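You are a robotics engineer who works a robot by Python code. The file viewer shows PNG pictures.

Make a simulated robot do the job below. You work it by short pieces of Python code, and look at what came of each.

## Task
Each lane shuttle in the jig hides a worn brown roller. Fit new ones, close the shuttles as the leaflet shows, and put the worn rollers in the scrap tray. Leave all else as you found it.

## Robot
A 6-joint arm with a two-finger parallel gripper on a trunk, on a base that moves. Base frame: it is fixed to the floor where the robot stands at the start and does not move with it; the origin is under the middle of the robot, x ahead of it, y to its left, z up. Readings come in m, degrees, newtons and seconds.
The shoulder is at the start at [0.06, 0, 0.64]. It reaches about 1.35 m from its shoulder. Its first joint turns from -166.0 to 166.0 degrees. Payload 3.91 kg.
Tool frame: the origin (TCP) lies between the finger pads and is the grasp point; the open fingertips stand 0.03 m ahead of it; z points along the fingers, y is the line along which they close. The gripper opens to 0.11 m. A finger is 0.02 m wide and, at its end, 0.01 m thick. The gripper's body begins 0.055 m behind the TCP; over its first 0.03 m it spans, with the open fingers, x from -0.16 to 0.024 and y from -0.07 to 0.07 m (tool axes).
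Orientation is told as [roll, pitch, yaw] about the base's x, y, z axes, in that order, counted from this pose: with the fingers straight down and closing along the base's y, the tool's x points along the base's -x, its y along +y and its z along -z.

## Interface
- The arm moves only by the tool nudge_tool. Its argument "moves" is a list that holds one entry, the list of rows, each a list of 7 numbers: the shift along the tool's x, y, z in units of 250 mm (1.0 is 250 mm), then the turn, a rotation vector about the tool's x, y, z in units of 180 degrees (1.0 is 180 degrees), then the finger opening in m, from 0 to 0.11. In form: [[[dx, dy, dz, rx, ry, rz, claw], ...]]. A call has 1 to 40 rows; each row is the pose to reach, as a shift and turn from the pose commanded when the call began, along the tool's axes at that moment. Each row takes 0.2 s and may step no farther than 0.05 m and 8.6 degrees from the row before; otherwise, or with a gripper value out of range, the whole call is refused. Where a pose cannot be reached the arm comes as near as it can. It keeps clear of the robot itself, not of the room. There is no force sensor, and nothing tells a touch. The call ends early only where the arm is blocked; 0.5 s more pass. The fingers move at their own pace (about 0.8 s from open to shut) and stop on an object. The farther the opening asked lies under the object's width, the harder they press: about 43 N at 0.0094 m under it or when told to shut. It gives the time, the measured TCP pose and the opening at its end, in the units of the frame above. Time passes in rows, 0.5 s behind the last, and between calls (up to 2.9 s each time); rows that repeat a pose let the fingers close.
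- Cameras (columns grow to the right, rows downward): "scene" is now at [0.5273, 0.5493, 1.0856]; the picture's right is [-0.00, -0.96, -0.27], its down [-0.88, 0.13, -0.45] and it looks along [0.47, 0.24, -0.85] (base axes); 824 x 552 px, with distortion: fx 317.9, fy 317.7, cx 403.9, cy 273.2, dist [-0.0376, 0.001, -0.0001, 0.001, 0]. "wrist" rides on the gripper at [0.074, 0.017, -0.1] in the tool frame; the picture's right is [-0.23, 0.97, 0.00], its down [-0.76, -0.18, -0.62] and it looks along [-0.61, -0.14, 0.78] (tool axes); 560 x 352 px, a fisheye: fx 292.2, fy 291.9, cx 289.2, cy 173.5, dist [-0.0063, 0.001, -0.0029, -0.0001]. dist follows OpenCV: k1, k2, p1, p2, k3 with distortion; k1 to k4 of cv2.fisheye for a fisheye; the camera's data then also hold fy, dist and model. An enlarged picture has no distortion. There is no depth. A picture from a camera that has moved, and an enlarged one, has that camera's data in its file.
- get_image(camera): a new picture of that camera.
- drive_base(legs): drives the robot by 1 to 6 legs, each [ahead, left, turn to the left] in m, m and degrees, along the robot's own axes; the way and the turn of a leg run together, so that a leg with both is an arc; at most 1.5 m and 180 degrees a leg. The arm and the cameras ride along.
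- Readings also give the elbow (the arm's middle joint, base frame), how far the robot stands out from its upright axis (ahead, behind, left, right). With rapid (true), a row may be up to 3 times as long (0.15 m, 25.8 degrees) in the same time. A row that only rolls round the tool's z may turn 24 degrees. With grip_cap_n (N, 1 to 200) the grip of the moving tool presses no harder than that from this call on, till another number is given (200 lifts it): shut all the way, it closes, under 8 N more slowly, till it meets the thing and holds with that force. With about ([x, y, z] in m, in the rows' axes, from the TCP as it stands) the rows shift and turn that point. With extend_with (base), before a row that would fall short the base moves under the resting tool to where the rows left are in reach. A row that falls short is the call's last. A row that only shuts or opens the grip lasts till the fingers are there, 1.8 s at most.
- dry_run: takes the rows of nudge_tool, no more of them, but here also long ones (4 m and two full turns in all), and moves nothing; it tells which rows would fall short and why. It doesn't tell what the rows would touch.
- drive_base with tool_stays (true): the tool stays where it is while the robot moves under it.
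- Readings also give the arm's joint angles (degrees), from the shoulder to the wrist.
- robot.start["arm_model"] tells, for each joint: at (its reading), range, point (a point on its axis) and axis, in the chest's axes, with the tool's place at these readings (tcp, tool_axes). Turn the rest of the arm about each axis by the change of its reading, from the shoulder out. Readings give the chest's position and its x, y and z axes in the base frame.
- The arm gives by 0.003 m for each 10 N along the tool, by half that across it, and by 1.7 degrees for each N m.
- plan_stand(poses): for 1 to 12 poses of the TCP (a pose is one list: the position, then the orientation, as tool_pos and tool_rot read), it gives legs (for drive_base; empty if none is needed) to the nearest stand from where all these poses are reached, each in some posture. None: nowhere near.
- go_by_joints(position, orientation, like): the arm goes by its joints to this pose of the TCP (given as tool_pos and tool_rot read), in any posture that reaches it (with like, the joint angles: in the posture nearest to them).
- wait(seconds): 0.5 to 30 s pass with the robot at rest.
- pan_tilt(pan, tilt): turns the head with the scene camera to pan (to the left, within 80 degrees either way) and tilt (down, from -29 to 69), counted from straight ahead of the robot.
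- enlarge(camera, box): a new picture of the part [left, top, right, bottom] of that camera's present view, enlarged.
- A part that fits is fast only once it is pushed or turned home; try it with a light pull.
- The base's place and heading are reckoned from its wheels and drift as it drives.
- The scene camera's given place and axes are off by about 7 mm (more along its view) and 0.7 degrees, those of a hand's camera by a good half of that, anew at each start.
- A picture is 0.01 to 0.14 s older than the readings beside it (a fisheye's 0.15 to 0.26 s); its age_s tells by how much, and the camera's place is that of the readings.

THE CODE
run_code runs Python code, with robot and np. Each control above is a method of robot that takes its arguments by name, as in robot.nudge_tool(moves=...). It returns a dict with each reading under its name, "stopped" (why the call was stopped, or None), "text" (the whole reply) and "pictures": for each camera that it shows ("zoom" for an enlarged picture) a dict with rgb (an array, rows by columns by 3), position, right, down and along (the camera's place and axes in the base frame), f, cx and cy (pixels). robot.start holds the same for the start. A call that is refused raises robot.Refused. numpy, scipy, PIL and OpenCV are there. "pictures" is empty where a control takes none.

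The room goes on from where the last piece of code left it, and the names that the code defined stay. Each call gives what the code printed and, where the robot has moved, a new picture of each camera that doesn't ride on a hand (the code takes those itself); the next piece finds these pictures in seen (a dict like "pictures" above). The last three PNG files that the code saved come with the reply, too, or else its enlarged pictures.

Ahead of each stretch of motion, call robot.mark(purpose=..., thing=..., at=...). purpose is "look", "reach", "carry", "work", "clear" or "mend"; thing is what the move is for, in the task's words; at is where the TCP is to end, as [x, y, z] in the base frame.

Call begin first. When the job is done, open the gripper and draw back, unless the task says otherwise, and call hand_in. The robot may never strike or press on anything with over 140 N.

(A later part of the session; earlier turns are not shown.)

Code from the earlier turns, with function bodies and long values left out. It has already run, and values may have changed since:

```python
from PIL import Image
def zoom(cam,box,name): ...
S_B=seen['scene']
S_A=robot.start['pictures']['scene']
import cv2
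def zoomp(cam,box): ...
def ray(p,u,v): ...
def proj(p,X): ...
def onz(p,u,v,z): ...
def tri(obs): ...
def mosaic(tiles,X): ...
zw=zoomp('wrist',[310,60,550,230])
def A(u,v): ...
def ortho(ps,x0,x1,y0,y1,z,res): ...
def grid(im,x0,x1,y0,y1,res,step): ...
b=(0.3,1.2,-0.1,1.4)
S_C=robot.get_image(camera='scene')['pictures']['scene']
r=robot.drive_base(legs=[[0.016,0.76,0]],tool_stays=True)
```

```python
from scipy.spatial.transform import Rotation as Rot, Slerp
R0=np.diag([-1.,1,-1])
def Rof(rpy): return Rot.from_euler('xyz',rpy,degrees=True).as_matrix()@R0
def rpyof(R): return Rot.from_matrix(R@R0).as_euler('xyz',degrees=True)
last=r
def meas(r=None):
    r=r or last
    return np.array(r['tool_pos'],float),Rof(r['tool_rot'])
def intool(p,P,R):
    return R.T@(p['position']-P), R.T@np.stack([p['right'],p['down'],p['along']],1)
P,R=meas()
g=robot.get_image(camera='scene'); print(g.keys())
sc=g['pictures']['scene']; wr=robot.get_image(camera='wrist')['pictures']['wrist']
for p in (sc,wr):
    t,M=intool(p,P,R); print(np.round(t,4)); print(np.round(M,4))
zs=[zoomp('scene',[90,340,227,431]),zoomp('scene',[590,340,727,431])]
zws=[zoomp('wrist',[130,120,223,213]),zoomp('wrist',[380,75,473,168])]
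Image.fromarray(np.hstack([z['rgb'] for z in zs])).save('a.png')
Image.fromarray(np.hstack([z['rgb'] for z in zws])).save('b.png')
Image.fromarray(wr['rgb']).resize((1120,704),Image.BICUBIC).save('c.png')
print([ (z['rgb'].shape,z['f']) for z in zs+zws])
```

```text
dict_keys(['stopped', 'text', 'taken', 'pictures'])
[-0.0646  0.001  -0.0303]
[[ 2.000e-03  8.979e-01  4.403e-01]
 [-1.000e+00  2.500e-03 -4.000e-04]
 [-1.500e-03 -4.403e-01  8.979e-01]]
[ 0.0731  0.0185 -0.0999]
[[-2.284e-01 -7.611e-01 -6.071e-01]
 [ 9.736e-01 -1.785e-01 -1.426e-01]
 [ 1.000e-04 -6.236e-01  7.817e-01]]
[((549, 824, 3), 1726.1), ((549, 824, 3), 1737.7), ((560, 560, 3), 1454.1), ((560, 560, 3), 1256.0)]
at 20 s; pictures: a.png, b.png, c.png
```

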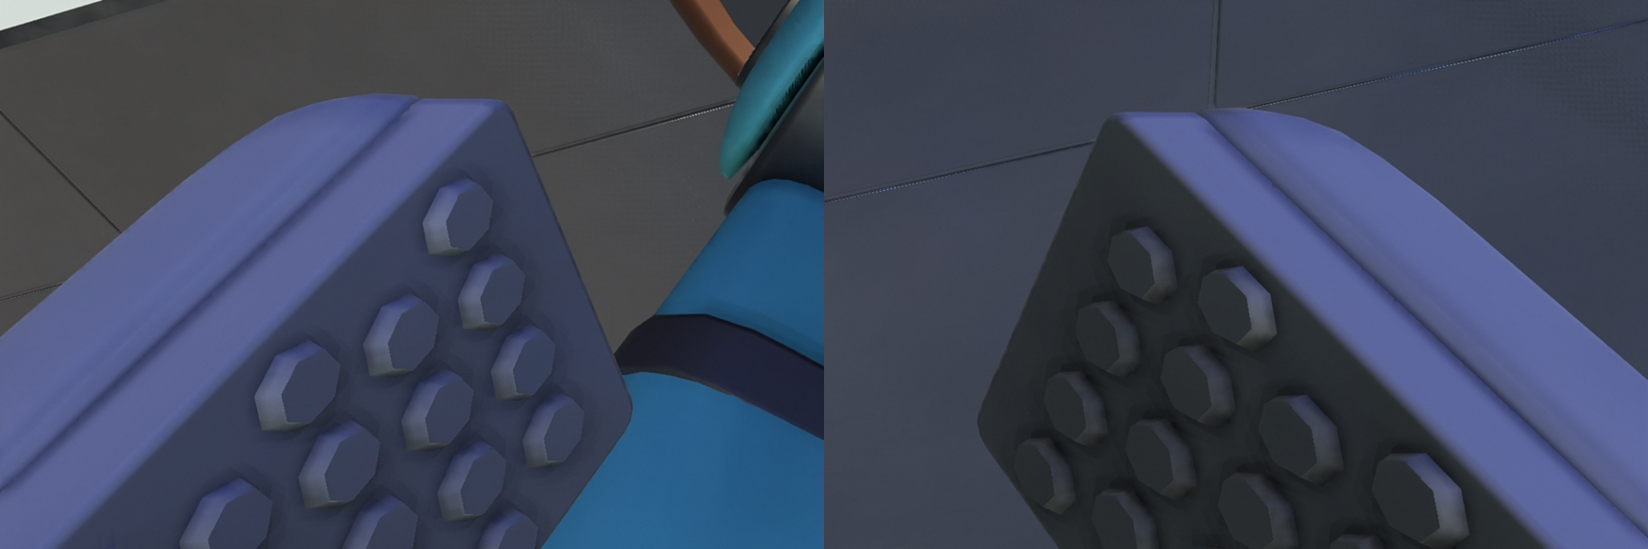

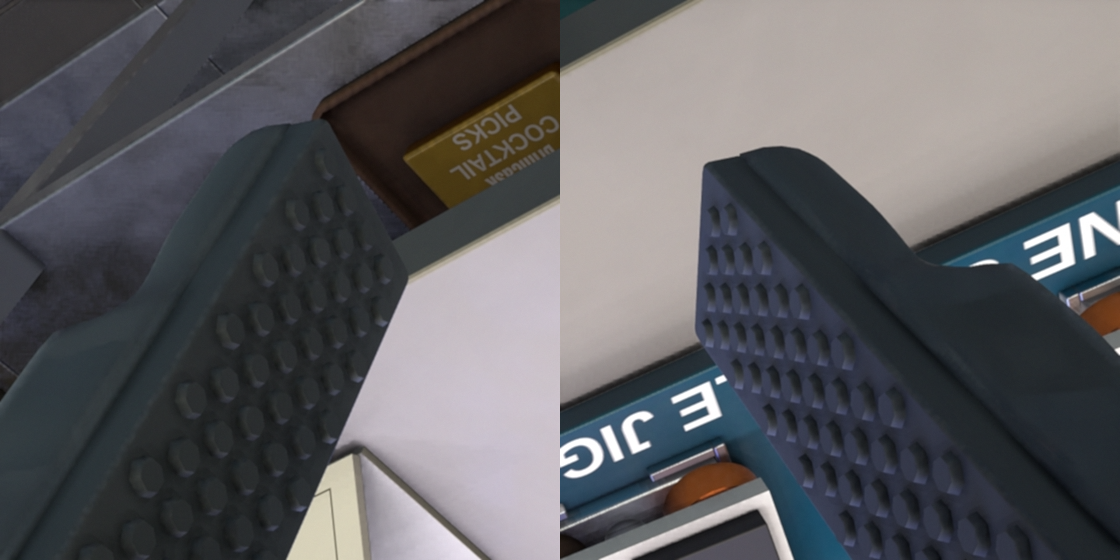

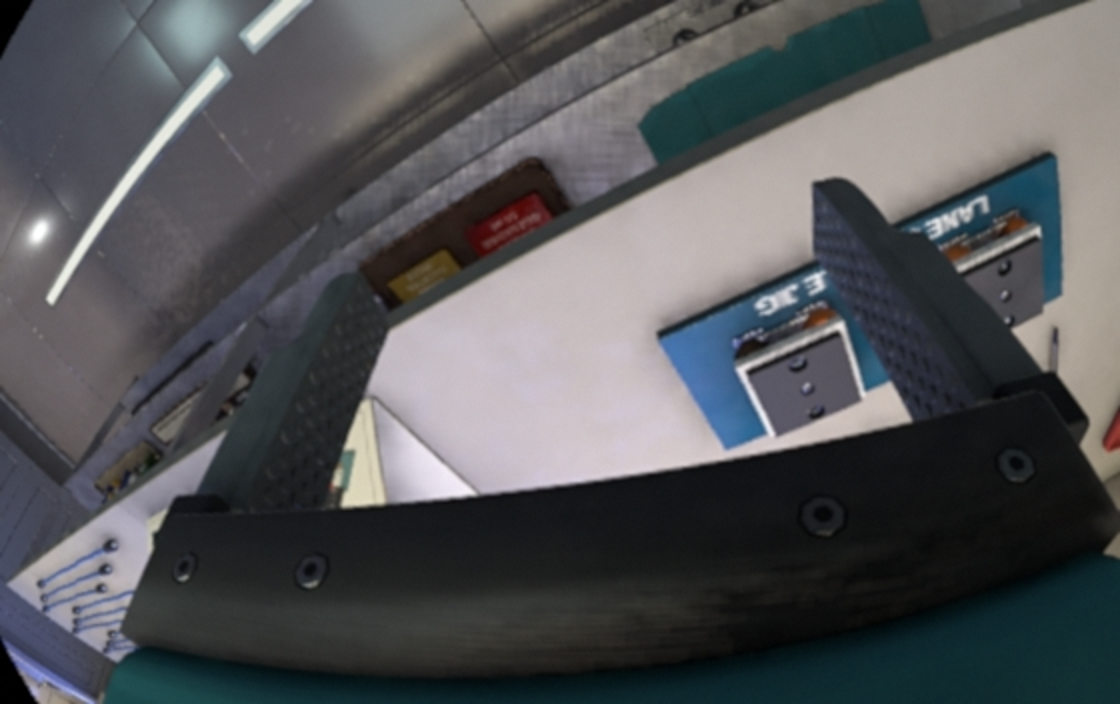

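```python
last=robot.wait(seconds=0.5); print(last['text'])
P,R=meas()
sc=robot.get_image(camera='scene')['pictures']['scene']; wr=robot.get_image(camera='wrist')['pictures']['wrist']
for p in (sc,wr):
    t,M=intool(p,P,R); print(np.round(t,4)); print(np.round(M,4))
FC={'+y-x':[(zs[0],507,100),(zws[1],135,335)],'+y+x':[(zs[0],634,410),(zws[1],146,163)],'-y-x':[(zs[1],288,114),(zws[0],410,275)],'-y+x':[(zs[1],152,425),(zws[0],325,119)]}
for k,o in FC.items():
    X,e=tri(o); print(k,np.round(R.T@(X-P),4),e)
```

```text
clock: 20.1
tool_pos: [0.3773, 0.5357, 1.029]
tool_rot: [0.0, 0.1, 0.1]
width: 0.1102
joint angles: [37.9, -21.2, 0.0, 113.4, -0.1, 87.8, -37.9]
elbow: [-0.0593, 0.8734, 1.2095]
robot x, y, heading: [0.0218, 0.7717, 0.0]
stands out: [0.471, 0.305, 0.305, 0.305]
chest position: [0.079, 0.7685, 0.6382]
chest axes: [[1.0, -0.0004, -0.0012], [0.0004, 1.0, 0.0002], [0.0012, -0.0002, 1.0]]
head pan, tilt: [0.0, 26.1]
[-0.0646  0.0011 -0.0303]
[[ 2.000e-03  8.978e-01  4.404e-01]
 [-1.000e+00  2.500e-03 -3.000e-04]
 [-1.400e-03 -4.404e-01  8.978e-01]]
[ 0.0731  0.0186 -0.0999]
[[-2.284e-01 -7.612e-01 -6.069e-01]
 [ 9.736e-01 -1.786e-01 -1.425e-01]
 [ 1.000e-04 -6.234e-01  7.818e-01]]
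+y-x [-0.0106  0.0627  0.0313] [array([-41.7,   2.7]), array([-13. ,  -4.7])]
+y+x [0.0103 0.0633 0.0316] [array([-36.1,   4.8]), array([-14.5,  -3.9])]
-y-x [-0.0101 -0.0574  0.0309] [array([-23.3,  -4.4]), array([-5.9,  4.9])]
-y+x [ 0.0105 -0.0576  0.0313] [array([-21.3,  -5.9]), array([-7.1,  5.2])]
at 20 s; pictures: scene
```

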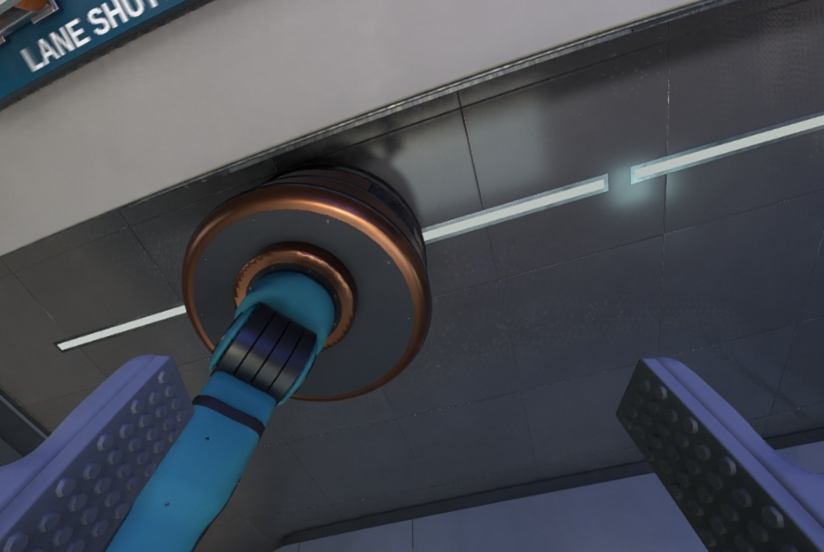

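```python
import pickle
PHI=17.3
def Ryaw(y): return Rof([0,0,y])
Cp,CR=meas(); Cw=0.11
LOG=[]
def rows_of(poses):
    rows=[]
    for p,R,w in poses:
        d=CR.T@(np.array(p)-Cp)/0.25; rv=Rot.from_matrix(CR.T@R).as_rotvec()/np.pi
        rows.append([*map(float,d),*map(float,rv),float(w)])
    return rows
def run(poses,rows=None,**kw):
    global Cp,CR,Cw,last
    for i in range(0,len(poses),40):
        ch=poses[i:i+40]
        r=robot.nudge_tool(moves=[rows or rows_of(ch)],**kw); last=r
        Cp,CR,Cw=np.array(ch[-1][0],float),ch[-1][1],ch[-1][2]
        P,R=meas(r); LOG.append((Cp.copy(),CR.copy(),Cw,P,R,r['width'],r['joint angles']))
        print('t',r['clock'],'stop',r['stopped'],'pos',r['tool_pos'],'rot',r['tool_rot'],'w',r['width'],'err mm',np.round((P-Cp)*1000,1),'deg',np.round(Rot.from_matrix(R@CR.T).as_rotvec(degrees=True),2),'J',r['joint angles'])
        if r['stopped'] or 'short' in r['text'] or 'blocked' in r['text']:
            print(r['text']); raise RuntimeError('stopped')
    return r
def sstep(s): s=np.clip(s,0,1); return s*s*(3-2*s)
def timed(pts,Rs,ws,vmax,wmax=7.5,ease=True):
    # dense path -> rows; vmax in m per row (array or scalar)
    pts=np.array(pts); ds=np.linalg.norm(np.diff(pts,axis=0),axis=1)
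    rr=Rot.from_matrix(np.array(Rs)); da=np.degrees((rr[:-1].inv()*rr[1:]).magnitude())
    dt=np.maximum(ds/vmax,da/wmax)+1e-9; T=np.r_[0,np.cumsum(dt)]
    tot=T[-1]; ea=min(2.0,tot) if ease else 0
    n=max(1,int(np.ceil(tot+ea))); tt=np.arange(1,n+1)/n*(tot+ea)
    if ease: s=np.where(tt<ea,tt**2/(2*ea),np.where(tt>tot,tot-(tot+ea-tt)**2/(2*ea),tt-ea/2))
    else: s=tt
    s=np.clip(s,0,tot); sl=Slerp(T,rr)
    return [(np.array([np.interp(x,T,pts[:,k]) for k in range(3)]),sl(x).as_matrix(),float(np.interp(x,T,ws))) for x in s]
def line(p1,R1=None,w1=None,v=0.04,start=None,ease=True):
    p0,Ra,w0=start or (Cp,CR,Cw); R1=Ra if R1 is None else R1; w1=w0 if w1 is None else w1
    s=np.linspace(0,1,50); sl=Slerp([0,1],Rot.from_matrix([Ra,R1]))
    return timed([p0+(np.array(p1)-p0)*x for x in s],sl(s).as_matrix(),w0+(w1-w0)*s,v,ease=ease)
def hop(p1,R1=None,w1=None,up=0.02,down=0.02,rise=0.04,v=0.04,vup=0.01,vdown=0.01,start=None,turn=None):
    p0,Ra,w0=start or (Cp,CR,Cw); R1=Ra if R1 is None else R1; w1=w0 if w1 is None else w1
    p1=np.array(p1,float); Z=np.array([0,0,1.]); a=p0+up*Z; d=p1+down*Z
    top=max(a[2],d[2])+rise; b=a.copy(); c=d.copy(); b[2]=top; c[2]=top
    s=np.linspace(0,1,120)[:,None]
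    mid=(1-s)**3*a+3*(1-s)**2*s*b+3*(1-s)*s*s*c+s**3*d
    rv=Rot.from_matrix(R1@Ra.T).as_rotvec() if turn is None else np.radians(turn)*Z
    Rm=[Rot.from_rotvec(rv*x).as_matrix()@Ra for x in sstep(s[:,0])]
    pts=[p0+(a-p0)*x for x in np.linspace(0,1,10)[:-1]]+list(mid)+[d+(p1-d)*x for x in np.linspace(0,1,10)[1:]]
    Rs=[Ra]*9+Rm+[R1]*9; ws=np.r_[[w0]*9,w0+(w1-w0)*sstep(s[:,0]*1.3),[w1]*9]
    pts=np.array(pts); L=np.r_[0,np.cumsum(np.linalg.norm(np.diff(pts,axis=0),axis=1))]; Lm=(L[1:]+L[:-1])/2
    vv=np.minimum(v,np.minimum(vup+np.maximum(0,Lm-up)*0.8,vdown+np.maximum(0,L[-1]-down-Lm)*0.8))
    return timed(pts,Rs,ws,vv)
SH={}
def snap(name):
    P,R=meas()
    SH[name]=dict(P=P,R=R,Cp=Cp.copy(),CR=CR.copy(),w=last['width'],J=last['joint angles'],scene=robot.get_image(camera='scene')['pictures']['scene'],wrist=robot.get_image(camera='wrist')['pictures']['wrist'],zs=[],zw=[])
    print(name,'wrist cam in tool',np.round(intool(SH[name]['wrist'],P,R)[0],4))
    return SH[name]
snap('s0'); SH['s0']['zs']=zs; SH['s0']['zw']=zws
robot.mark(purpose="reach",thing="right shuttle's pad",at=[0.575,0.637,1.0])
run(line([0.575,0.637,1.0],Ryaw(PHI),0.085))
s=snap('s1')
Image.fromarray(s['wrist']['rgb']).resize((1120,704),Image.BICUBIC).save('c.png')
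```

```text
s0 wrist cam in tool [ 0.0731  0.0186 -0.0999]
t 22.9 stop None pos [0.5742, 0.6395, 0.9992] rot [-0.2, 0.1, 16.9] w 0.086 err mm [-0.8  2.5 -0.8] deg [-0.22  0.04 -0.4 ] J [14.8, -8.3, 0.0, 105.8, -0.2, 82.3, -31.7]
s1 wrist cam in tool [ 0.0744  0.0153 -0.1018]
at 23 s; pictures: scene, c.png
```

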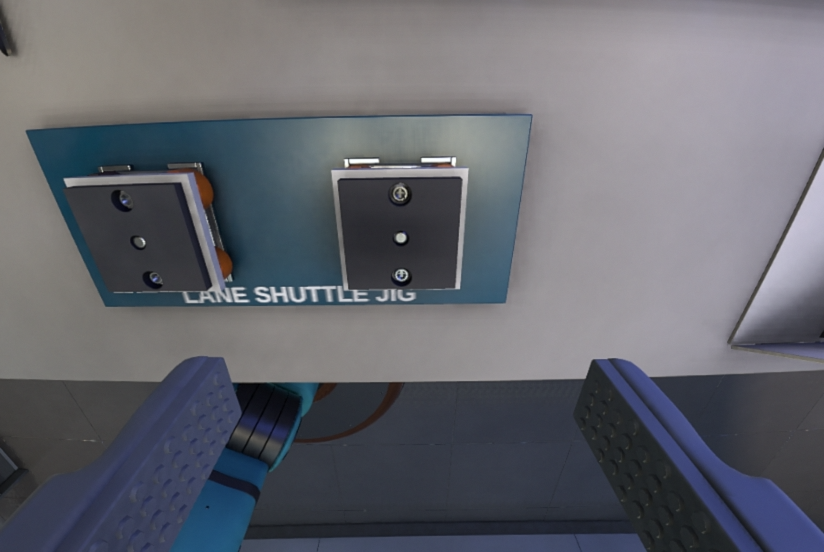

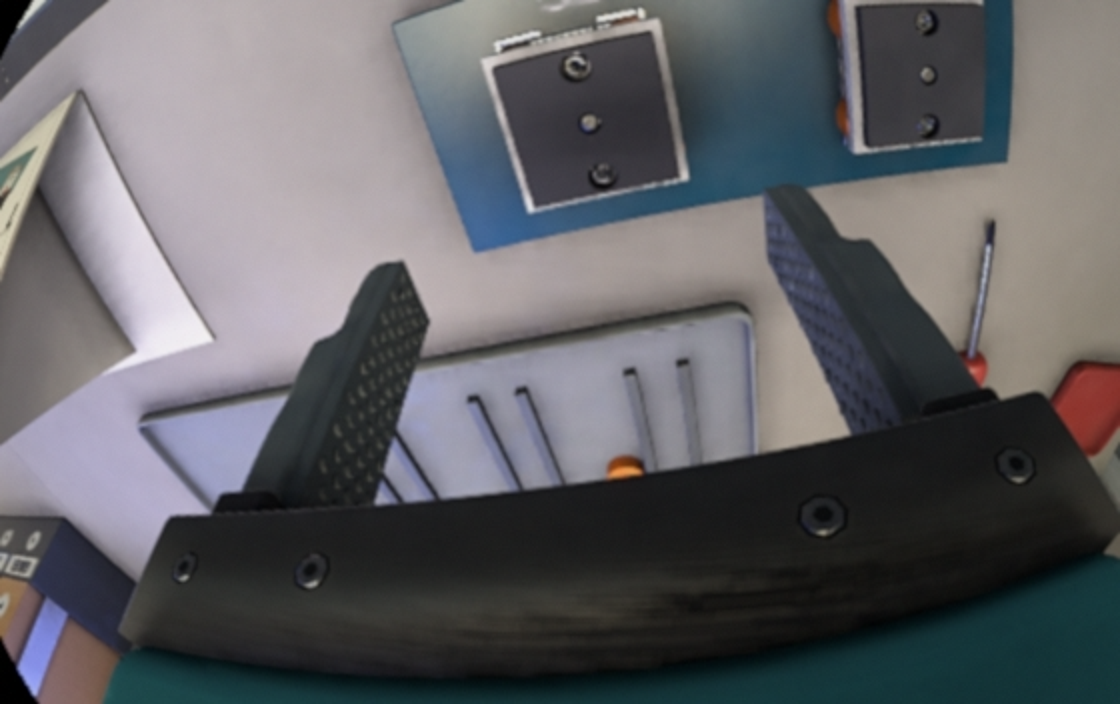

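```python
print(s['wrist']['position'],s['scene']['position'])
last=robot.wait(seconds=0.5); print(last['text'])
s=snap('s1')
print(s['wrist']['position'],s['scene']['position'],s['scene']['along'],s['scene']['right'])
print(np.round(intool(s['scene'],s['P'],s['R'])[0],4), np.round(intool(s['scene'],s['P'],s['R'])[1],4))
def zat(cam,u,v,k=6):
    W,H=(824,552) if cam=='scene' else (560,352)
    w,h=(824/k,549/k) if cam=='scene' else (560/k,560/k)
    l=int(np.clip(u-w/2,0,W-w)); t=int(np.clip(v-h/2,0,H-h))
    return zoomp(cam,[l,t,l+int(w),t+int(h)])
s['zs']=[zat('scene',400,225,3.6),zat('scene',145,230,3.6)]
s['zw']=[zat('wrist',293,58,4.5),zat('wrist',460,45,4.5)]
Image.fromarray(np.hstack([z['rgb'] for z in s['zs']])).save('a.png')
Image.fromarray(np.hstack([z['rgb'] for z in s['zw']])).save('b.png')
```

```text
[0.4986 0.6329 1.1011] [0.6357 0.6568 1.0315]
clock: 23.4
tool_pos: [0.5741, 0.6396, 0.9997]
tool_rot: [-0.2, 0.1, 16.9]
width: 0.086
joint angles: [14.7, -8.3, 0.0, 105.8, -0.2, 82.3, -31.7]
elbow: [0.0371, 0.779, 1.2341]
robot x, y, heading: [0.0219, 0.7716, 0.0]
stands out: [0.672, 0.305, 0.305, 0.305]
chest position: [0.0806, 0.7693, 0.6395]
chest axes: [[1.0, -0.0004, -0.0023], [0.0004, 1.0, 0.0003], [0.0023, -0.0003, 1.0]]
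head pan, tilt: [0.0, 26.1]
s1 wrist cam in tool [ 0.0744  0.0153 -0.1017]
[0.4985 0.633  1.1015] [0.6356 0.6569 1.0319] [-0.4204 -0.1321 -0.8977] [ 0.2912 -0.9567  0.0044]
[-0.0638 -0.0014 -0.0323] [[-5.000e-04  8.985e-01  4.391e-01]
 [-1.000e+00  0.000e+00 -1.000e-03]
 [-9.000e-04 -4.390e-01  8.985e-01]]
at 23 s; pictures: scene, a.png, b.png
```

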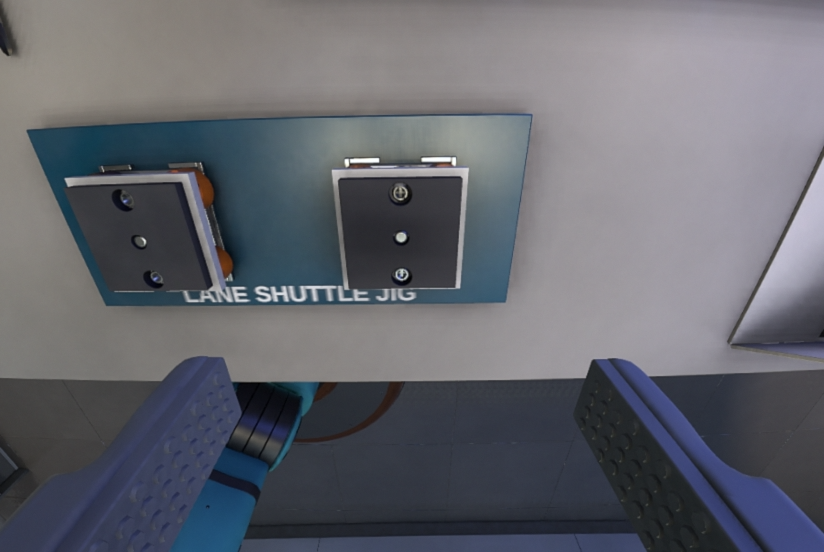

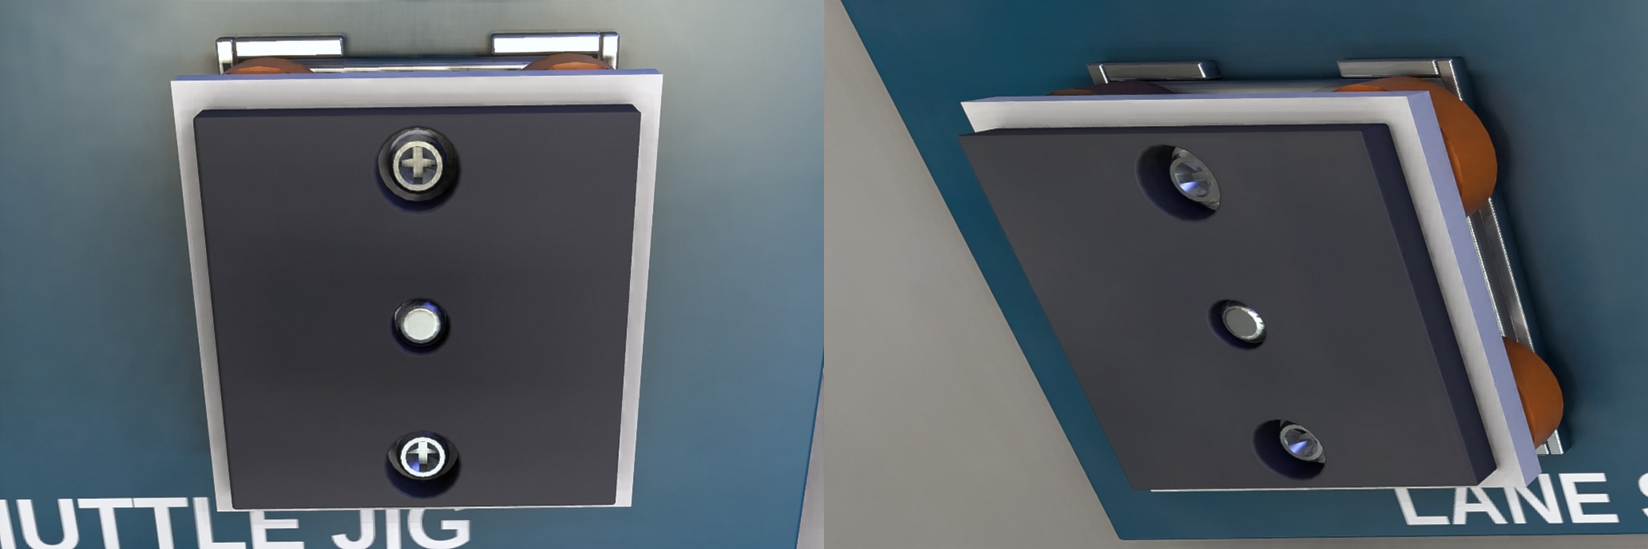

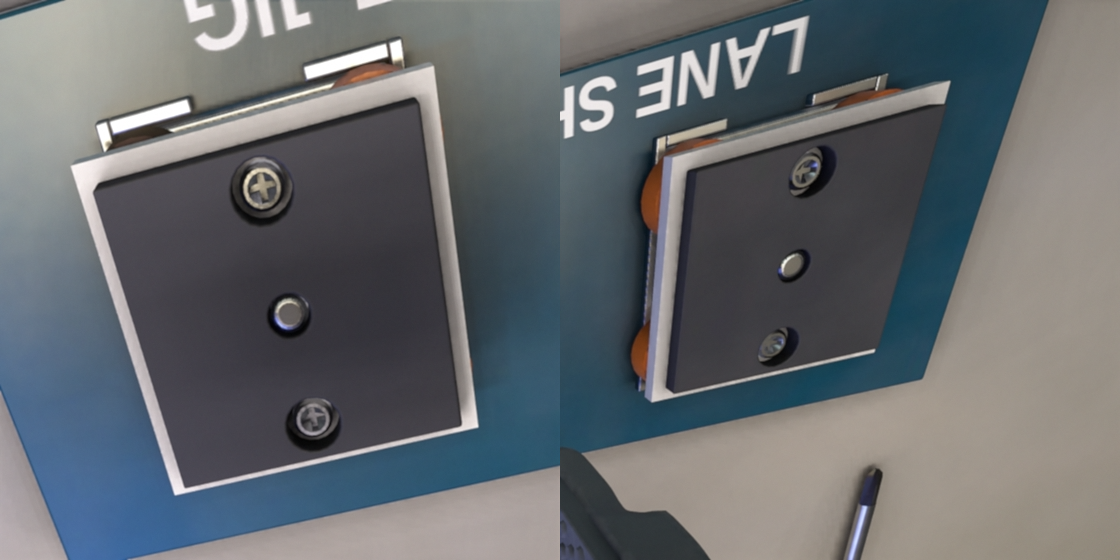

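```python
from scipy.optimize import least_squares
from scipy.ndimage import map_coordinates, gaussian_filter
def nrm(p,u,v):
    d=ray(p,u,v); M=np.stack([p['right'],p['down'],p['along']]); c=d@np.linalg.inv(M); return c/np.linalg.norm(c,axis=-1,keepdims=True)
def campose(p):
    M=np.stack([p['right'],p['down'],p['along']],1); U,_,Vt=np.linalg.svd(M); return np.array(p['position']),U@Vt
NOM={'wrist':(np.array([0.074,0.017,-0.1]),intool(SH['s1']['wrist'],SH['s1']['P'],SH['s1']['R'])[1]),
     'scene':(np.array([-0.064,0.0,-0.0305]),intool(SH['s1']['scene'],SH['s1']['P'],SH['s1']['R'])[1])}
a=np.radians(26.1); NOM['scene']=(NOM['scene'][0],np.array([[0,np.cos(a),np.sin(a)],[-1,0,0],[0,-np.sin(a),np.cos(a)]]))
U,_,Vt=np.linalg.svd((intool(SH['s1']['wrist'],SH['s1']['P'],SH['s1']['R'])[1]+intool(SH['s0']['wrist'],SH['s0']['P'],SH['s0']['R'])[1])/2); NOM['wrist']=(NOM['wrist'][0],U@Vt)
def handpose(s):
    t,M=campose(s['wrist']); R=M@NOM['wrist'][1].T; return t-R@NOM['wrist'][0],R
for k in SH: 
    P,R=handpose(SH[k]); print(k,np.round(P,4),np.round(rpyof(R),2), np.round(intool(SH[k]['scene'],P,R)[0],4))
s=SH['s1']
s['zs']+=[zat('scene',205,385),zat('scene',605,385)]
s['zw']+=[zat('wrist',200,150),zat('wrist',390,112)]
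Image.fromarray(np.hstack([z['rgb'] for z in s['zs'][2:]])).save('a.png')
Image.fromarray(np.hstack([z['rgb'] for z in s['zw'][2:]])).save('b.png')
```

```text
s0 [0.378  0.5372 1.0288] [-0.02  0.16  0.05] [-0.0639 -0.0004 -0.0306]
s1 [0.5743 0.638  1.0015] [-0.18  0.04 16.95] [-0.0642  0.0001 -0.0304]
at 23 s; pictures: a.png, b.png
```

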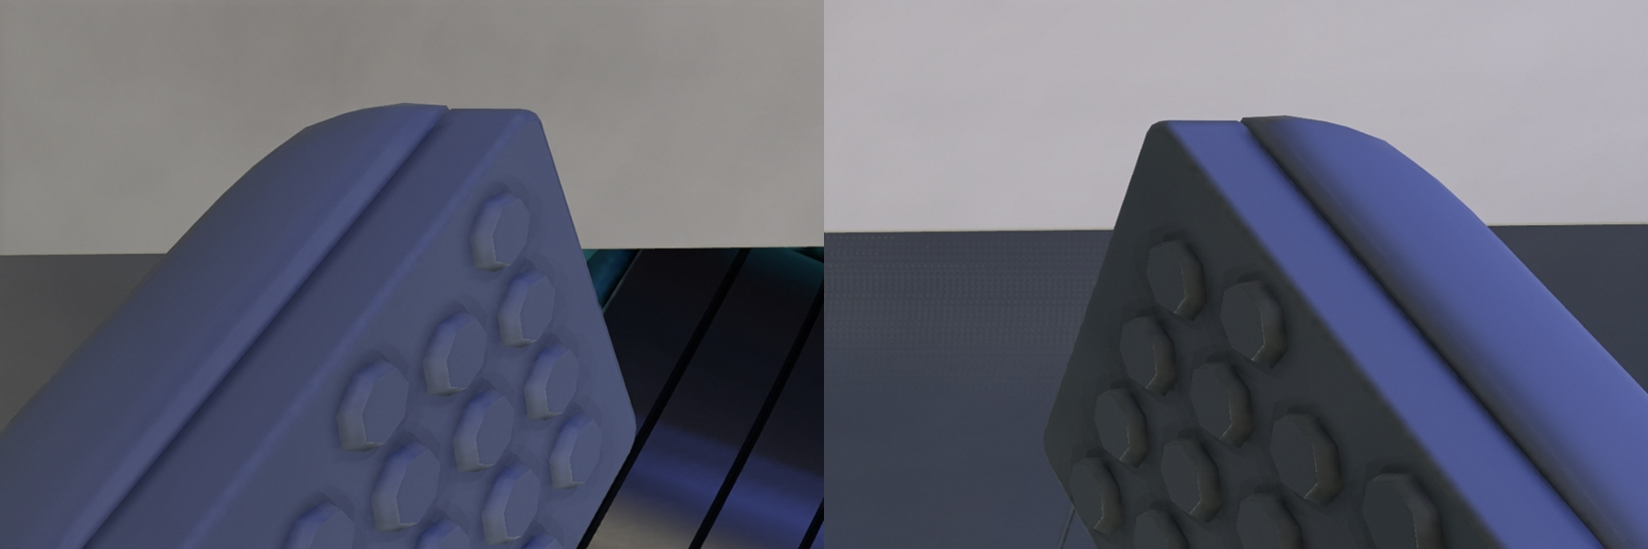

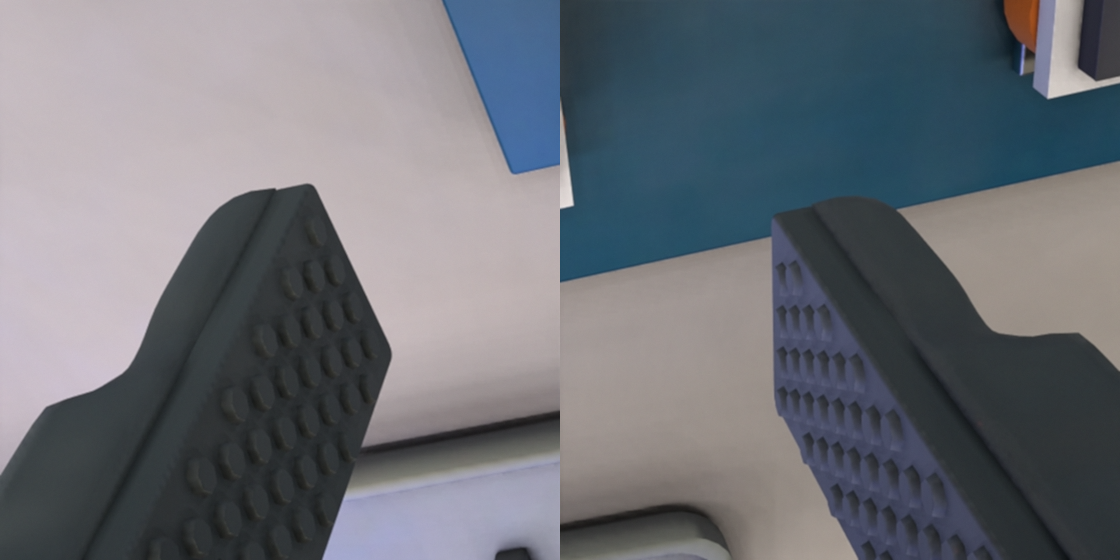

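```python
OBS=[]  # snap, cam, name, unit ray in camera frame, sigma(rad)
def add(sn,cam,p,d,sig=1.5):
    for k,(u,v) in d.items(): OBS.append((sn,cam,k,nrm(p,u,v),sig/p['f']))
s=SH['s0']
add('s0','scene',s['zs'][0],{'F+-':(508,99),'F++':(636,411)},3); add('s0','scene',s['zs'][1],{'F--':(288,113),'F-+':(151,425)},3)
add('s0','wrist',s['zw'][0],{'F-+':(325,119),'F--':(410,275)},2); add('s0','wrist',s['zw'][1],{'F++':(145,163),'F+-':(135,335)},2)
s=SH['s1']
add('s1','scene',s['zs'][2],{'F+-':(538,109),'F++':(638,430)},3); add('s1','scene',s['zs'][3],{'F--':(327,121),'F-+':(218,438)},3)
add('s1','wrist',s['zw'][2],{'F-+':(313,182),'F--':(393,355)},2); add('s1','wrist',s['zw'][3],{'F++':(211,215),'F+-':(216,409)},2)
add('s1','scene',s['zs'][0],{'Rd++':(194,118),'Rd+-':(641,112),'Rd--':(615,504),'Rd-+':(232,508),'Rp++':(171,81),'Rp+-':(663,74),'Rp--':(632,506),'Rp-+':(218,511),'Rc':(421,326),'Rs+':(418,166),'Rs-':(423,457)})
add('s1','wrist',s['zw'][0],{'Rd--':(95,190),'Rd-+':(419,103),'Rd++':(461,425),'Rd+-':(185,488),'Rp--':(71,165),'Rp-+':(435,66),'Rp++':(478,427),'Rp+-':(175,494),'Rc':(289,314),'Rs-':(262,187),'Rs+':(314,418)})
add('s1','scene',s['zs'][1],{'Ld++':(134,135),'Ld+-':(538,131),'Ld--':(653,486),'Ld-+':(309,489),'Lp++':(136,102),'Lp+-':(584,97),'Lp--':(702,487),'Lc':(418,324)})
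add('s1','wrist',s['zw'][1],{'Ld--':(137,171),'Ld-+':(385,104),'Ld++':(315,349),'Ld+-':(114,392),'Lp--':(116,157),'Lp-+':(390,81),'Lp+-':(92,402),'Lc':(233,265)})
PAR=dict(Rx=.575,Ry=.637,Ra=17.3,Lx=.53,Ly=.785,La=17.3,da=.033,db=.03,dz=.865,pa=.037,pb=.034,pz=.86,cz=.865,sa=.026,sz=.863,fa=.01,fb=.0005,fz=.03,tx=0.,ty=0.)
PRI=dict(fa=(.01,.0005),fb=(.0005,.001),fz=(.03,.0002),tx=(0,.003),ty=(0,.003))
def rz(a): a=np.radians(a); return np.array([[np.cos(a),-np.sin(a),0],[np.sin(a),np.cos(a),0],[0,0,1]])
sg={'+':1,'-':-1}
def point(q,k,w):
    if k[0]=='F': return np.array([sg[k[2]]*q['fa'],sg[k[1]]*(w/2+q['fb']),q['fz']]),True
    if k[0] in 'RL':
        S=k[0]; t=k[1]
        if t in 'dp': l=[sg[k[2]]*q[t+'a'],sg[k[3]]*q[t+'b'],q[t+'z']]
        elif t=='c': l=[0,0,q['cz']]
        elif t=='s': l=[sg[k[2]]*q['sa'],0,q['sz']]
        X=rz(q[S+'a'])@l+[q[S+'x'],q[S+'y'],0]
        X[2]+=q['tx']*(X[0]-.55)+q['ty']*(X[1]-.7)
        return X,False
    return np.array([q[k+'x'],q[k+'y'],q[k+'z']]),False
CAL=dict(NOM); HP={}
def ba(verbose=True):
    sn=sorted({o[0] for o in OBS}); keys=list(PAR); nk=len(keys); H0={k:handpose(SH[k]) for k in sn}
    def unpack(x):
        q=dict(zip(keys,x[:nk])); c={}; h={}
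        for i,cam in enumerate(['scene','wrist']):
            y=x[nk+6*i:nk+6*i+6]; c[cam]=(NOM[cam][0]+y[:3],Rot.from_rotvec(y[3:]).as_matrix()@NOM[cam][1])
        for i,k in enumerate(sn):
            y=x[nk+12+7*i:nk+19+7*i]; h[k]=(H0[k][0]+y[:3],Rot.from_rotvec(y[3:6]).as_matrix()@H0[k][1],SH[k]['w']+y[6])
        return q,c,h
    def res(x):
        q,c,h=unpack(x); r=[]
        for k,cam,n,d,sig in OBS:
            X,inh=point(q,n,h[k][2])
            if not inh: X=h[k][1].T@(X-h[k][0])
            Y=c[cam][1].T@(X-c[cam][0]); r+=list((Y[:2]/Y[2]-d[:2]/d[2])/sig)
        r+=list(x[nk:nk+12]/np.array([.007]*3+[.012]*3+[.004]*3+[.007]*3))
        r+=list(x[nk+12:]/np.tile([.0007]*3+[.0015]*3+[.0002],len(sn)))
        r+=[(q[k]-m)/sd for k,(m,sd) in PRI.items()]
        return np.array(r)
    x0=np.r_[[PAR[k] for k in keys],np.zeros(12+7*len(sn))]
    so=least_squares(res,x0,x_scale='jac'); so=least_squares(res,so.x,x_scale='jac',loss='soft_l1',f_scale=1.5)
    q,c,h=unpack(so.x); PAR.update(q); CAL.update(c); HP.update(h)
    sd=np.sqrt(np.diag(np.linalg.pinv(so.jac.T@so.jac)))
    rr=so.fun[:2*len(OBS)].reshape(-1,2); print('rms',np.sqrt((rr**2).mean()))
    for o,e in zip(OBS,rr):
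        if np.abs(e).max()>2.5: print('  big',o[:3],np.round(e,1))
    if verbose:
        print({k:(round(float(q[k]),4),round(float(sd[i]),4)) for i,k in enumerate(keys)})
        for i,cam in enumerate(['scene','wrist']): print(cam,np.round(so.x[nk+6*i:nk+6*i+3]*1000,2),np.round(np.degrees(so.x[nk+6*i+3:nk+6*i+6]),2),'sd',np.round(sd[nk+6*i:nk+6*i+3]*1000,2),np.round(np.degrees(sd[nk+6*i+3:nk+6*i+6]),2))
        for i,k in enumerate(sn): print(k,np.round(h[k][0],4),np.round(rpyof(h[k][1]),2),'vs cmd',np.round((h[k][0]-SH[k]['Cp'])*1000,1),'d',np.round(so.x[nk+12+7*i:nk+19+7*i]*1000,1))
ba()
```

```text
rms 0.8226812781898185
  big ('s0', 'scene', 'F++') [2.9 0.6]
  big ('s1', 'wrist', 'F+-') [-0.3 -3. ]
{'Rx': (0.5739, 0.0008), 'Ry': (0.6398, 0.0007), 'Ra': (17.9539, 0.1439), 'Lx': (0.5277, 0.0011), 'Ly': (0.7823, 0.002), 'La': (17.7483, 0.1757), 'da': (0.0318, 0.0004), 'db': (0.0317, 0.0004), 'dz': (0.8632, 0.0017), 'pa': (0.0359, 0.0005), 'pb': (0.0359, 0.0005), 'pz': (0.8565, 0.0018), 'cz': (0.8626, 0.0018), 'sa': (0.024, 0.0003), 'sz': (0.86, 0.0018), 'fa': (0.0097, 0.0001), 'fb': (0.001, 0.0006), 'fz': (0.03, 0.0002), 'tx': (-0.0005, 0.0027), 'ty': (-0.0012, 0.0021)}
scene [3.2  1.09 2.7 ] [-0.    0.26 -0.34] sd [0.77 0.27 0.77] [0.1  0.23 0.1 ]
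wrist [-5.96 -3.41  7.98] [ 0.18  0.23 -0.63] sd [0.99 0.36 1.5 ] [0.1  0.26 0.09]
s0 [0.378  0.5372 1.0288] [-0.02  0.16  0.05] vs cmd [ 0.7  1.5 -0.2] d [ 0.  -0.  -0.   0.   0.   0.   0.1]
s1 [0.5743 0.638  1.0015] [-0.17  0.03 16.95] vs cmd [-0.7  1.   1.5] d [ 0.  -0.   0.   0.3 -0.2  0.  -0.1]
at 23 s; pictures: none, as the robot has not moved
```

```python
robot.mark(purpose="reach",thing="right shuttle's pad",at=[0.5745,0.639,0.918])
run(line([0.5745,0.639,0.917],Ryaw(18.2),0.076,v=0.03))
def calp(p,cam,H):
    q=dict(p); t,M=CAL[cam]; q['position']=H[0]+H[1]@t; M=H[1]@M; q['right'],q['down'],q['along']=M.T; return q
def zaim(s,cam,X,k=6,H=None):
    H=H or handpose(s); uv=proj(calp(s[cam],cam,H),X); return zat(cam,uv[0],uv[1],k)
s=snap('s2'); print(handpose(s)[0],rpyof(handpose(s)[1]))
Xc=point(PAR,'Rc',0)[0]
s['zs']=[zaim(s,'scene',Xc,2.3)]; s['zw']=[zaim(s,'wrist',Xc,3),zaim(s,'wrist',point(PAR,'Lc',0)[0],4)]
Image.fromarray(s['zs'][0]['rgb']).resize((1648,1098),Image.BICUBIC).save('a.png')
Image.fromarray(np.hstack([z['rgb'] for z in s['zw']])).resize((1680,840),Image.BICUBIC).save('b.png')
```

```text
t 24.9 stop None pos [0.5742, 0.6409, 0.9164] rot [-0.1, 0.2, 17.9] w 0.0767 err mm [-0.3  1.9 -0.6] deg [-0.16  0.16 -0.3 ] J [14.5, -7.3, 0.0, 113.7, -0.2, 73.6, -32.4]
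s2 wrist cam in tool [ 0.075   0.0171 -0.1003]
[0.57304409 0.64064669 0.91650406] [-0.15755053  0.34444878 17.99614997]
at 25 s; pictures: scene, a.png, b.png
```

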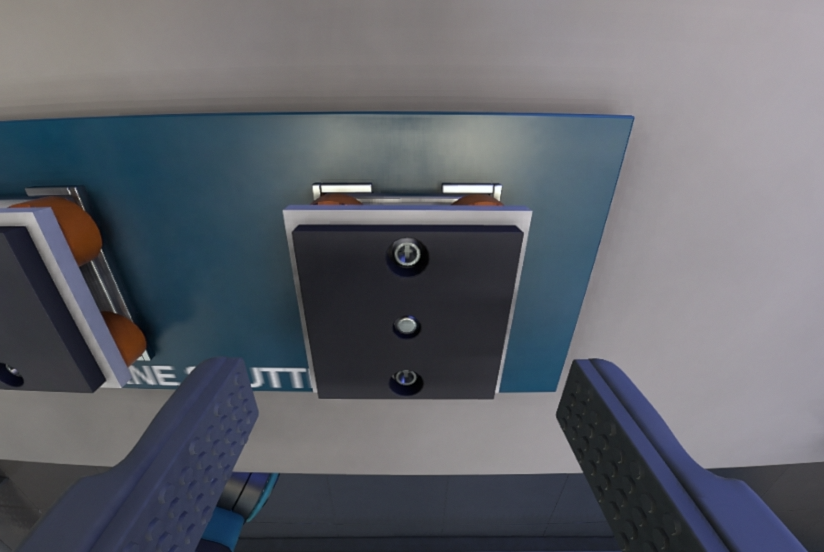

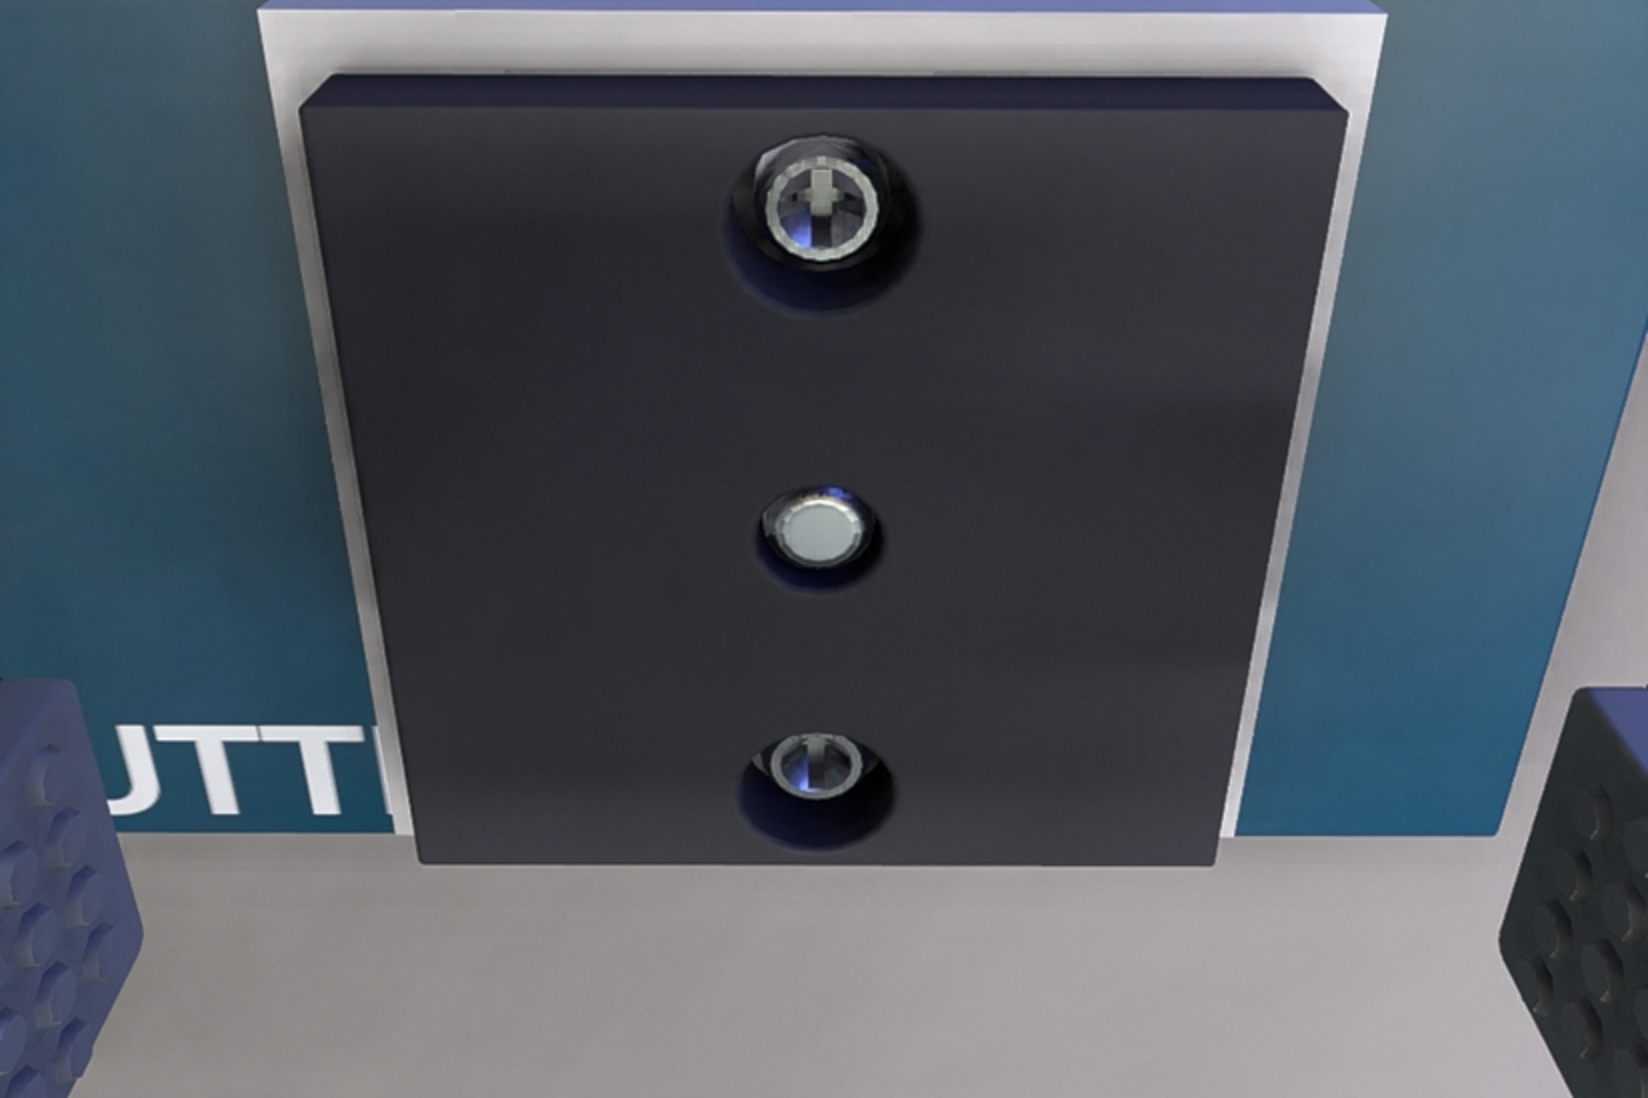

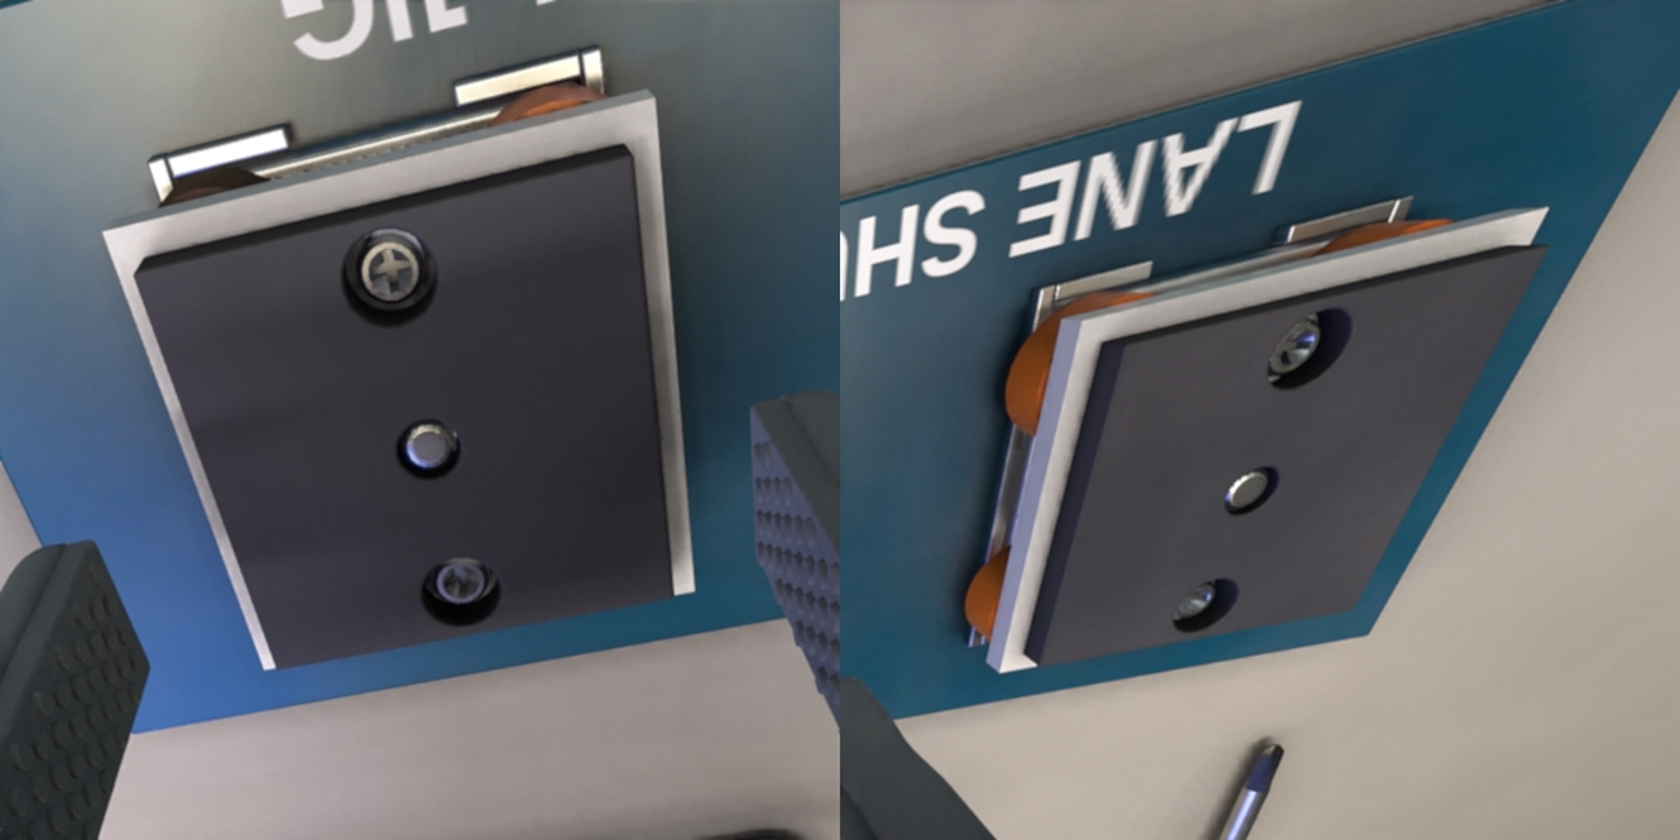

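```python
def sc_(d,k,ox=0,oy=0): return {a:((u-ox+.5)/k-.5,(v-oy+.5)/k-.5) for a,(u,v) in d.items()}
s=SH['s2']
add('s2','scene',s['zs'][0],sc_({'Rd++':(299,106),'Rd+-':(1350,112),'Rd--':(1216,866),'Rd-+':(419,864),'Rp++':(258,10),'Rp+-':(1387,15),'Rp--':(1235,836),'Rp-+':(395,834),'Rc':(820,533),'Rs+':(822,209),'Rs-':(816,766),'F+-':(74,679),'F++':(145,938),'F--':(1576,688),'F-+':(1498,942)},2),1.0)
add('s2','wrist',s['zw'][0],sc_({'Rd--':(135,271),'Rd-+':(633,156),'Rd++':(673,597),'Rd+-':(276,668),'Rp--':(103,232),'Rp-+':(655,97),'Rp++':(695,590),'Rp+-':(263,670),'Rc':(428,447),'Rs-':(389,272),'Rs+':(461,581),'F-+':(94,540),'F--':(151,667),'F++':(750,406)},1.5),1.0)
add('s2','wrist',s['zw'][1],sc_({'Ld--':(1125,345),'Ld-+':(1549,246),'Ld++':(1352,609),'Ld+-':(1039,665),'Lp--':(1081,322),'Lp-+':(1549,208),'Lp+-':(1000,672),'Lc':(1248,490)},1.5,840),1.5)
ba()
```

```text
rms 1.3272421939481391
  big ('s0', 'scene', 'F--') [ 5.1 -0.2]
  big ('s0', 'scene', 'F-+') [4.9 0.1]
  big ('s1', 'wrist', 'F--') [ 1.3 -3.2]
  big ('s1', 'wrist', 'F+-') [-1.1 -4.4]
  big ('s1', 'wrist', 'Lp--') [-2.7  0.3]
  big ('s2', 'scene', 'Rd+-') [-3.8  0.9]
  big ('s2', 'scene', 'Rd--') [-3.5 -0.5]
  big ('s2', 'scene', 'Rd-+') [ 0.8 -2.9]
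  big ('s2', 'wrist', 'Rd--') [-4.5  2. ]
  big ('s2', 'wrist', 'Rd+-') [-1.6  3.1]
  big ('s2', 'wrist', 'Rp--') [-4.8  0.6]
  big ('s2', 'wrist', 'Rs+') [-1.4  2.8]
{'Rx': (0.5733, 0.0007), 'Ry': (0.6403, 0.0006), 'Ra': (18.0487, 0.1107), 'Lx': (0.5266, 0.0009), 'Ly': (0.7839, 0.0016), 'La': (17.9389, 0.1412), 'da': (0.032, 0.0003), 'db': (0.0321, 0.0003), 'dz': (0.861, 0.0011), 'pa': (0.0362, 0.0004), 'pb': (0.0364, 0.0004), 'pz': (0.8541, 0.0011), 'cz': (0.8603, 0.0011), 'sa': (0.0242, 0.0003), 'sz': (0.8581, 0.0011), 'fa': (0.0096, 0.0001), 'fb': (0.001, 0.0005), 'fz': (0.03, 0.0002), 'tx': (-0.0016, 0.0027), 'ty': (-0.0043, 0.0025)}
scene [3.66 1.23 2.45] [-0.03 -0.09 -0.33] sd [0.66 0.22 0.66] [0.09 0.17 0.08]
wrist [-5.67 -3.97  7.13] [ 0.02  0.23 -0.73] sd [0.81 0.28 1.29] [0.09 0.18 0.08]
s0 [0.378  0.5372 1.0288] [-0.02  0.16  0.05] vs cmd [ 0.7  1.5 -0.2] d [ 0.   0.   0.   0.  -0.  -0.   0.4]
s1 [0.5736 0.6385 1.0006] [-0.26  0.09 16.95] vs cmd [-1.4  1.5  0.6] d [-0.7  0.5 -0.9 -1.5  0.3 -0.  -0.1]
s2 [0.5737 0.6402 0.9174] [ 0.12  0.22 18.  ] vs cmd [-0.8  1.2  0.4] d [ 0.7 -0.5  0.9  5.3 -0.5  0.  -0.2]
at 25 s; pictures: none, as the robot has not moved
```

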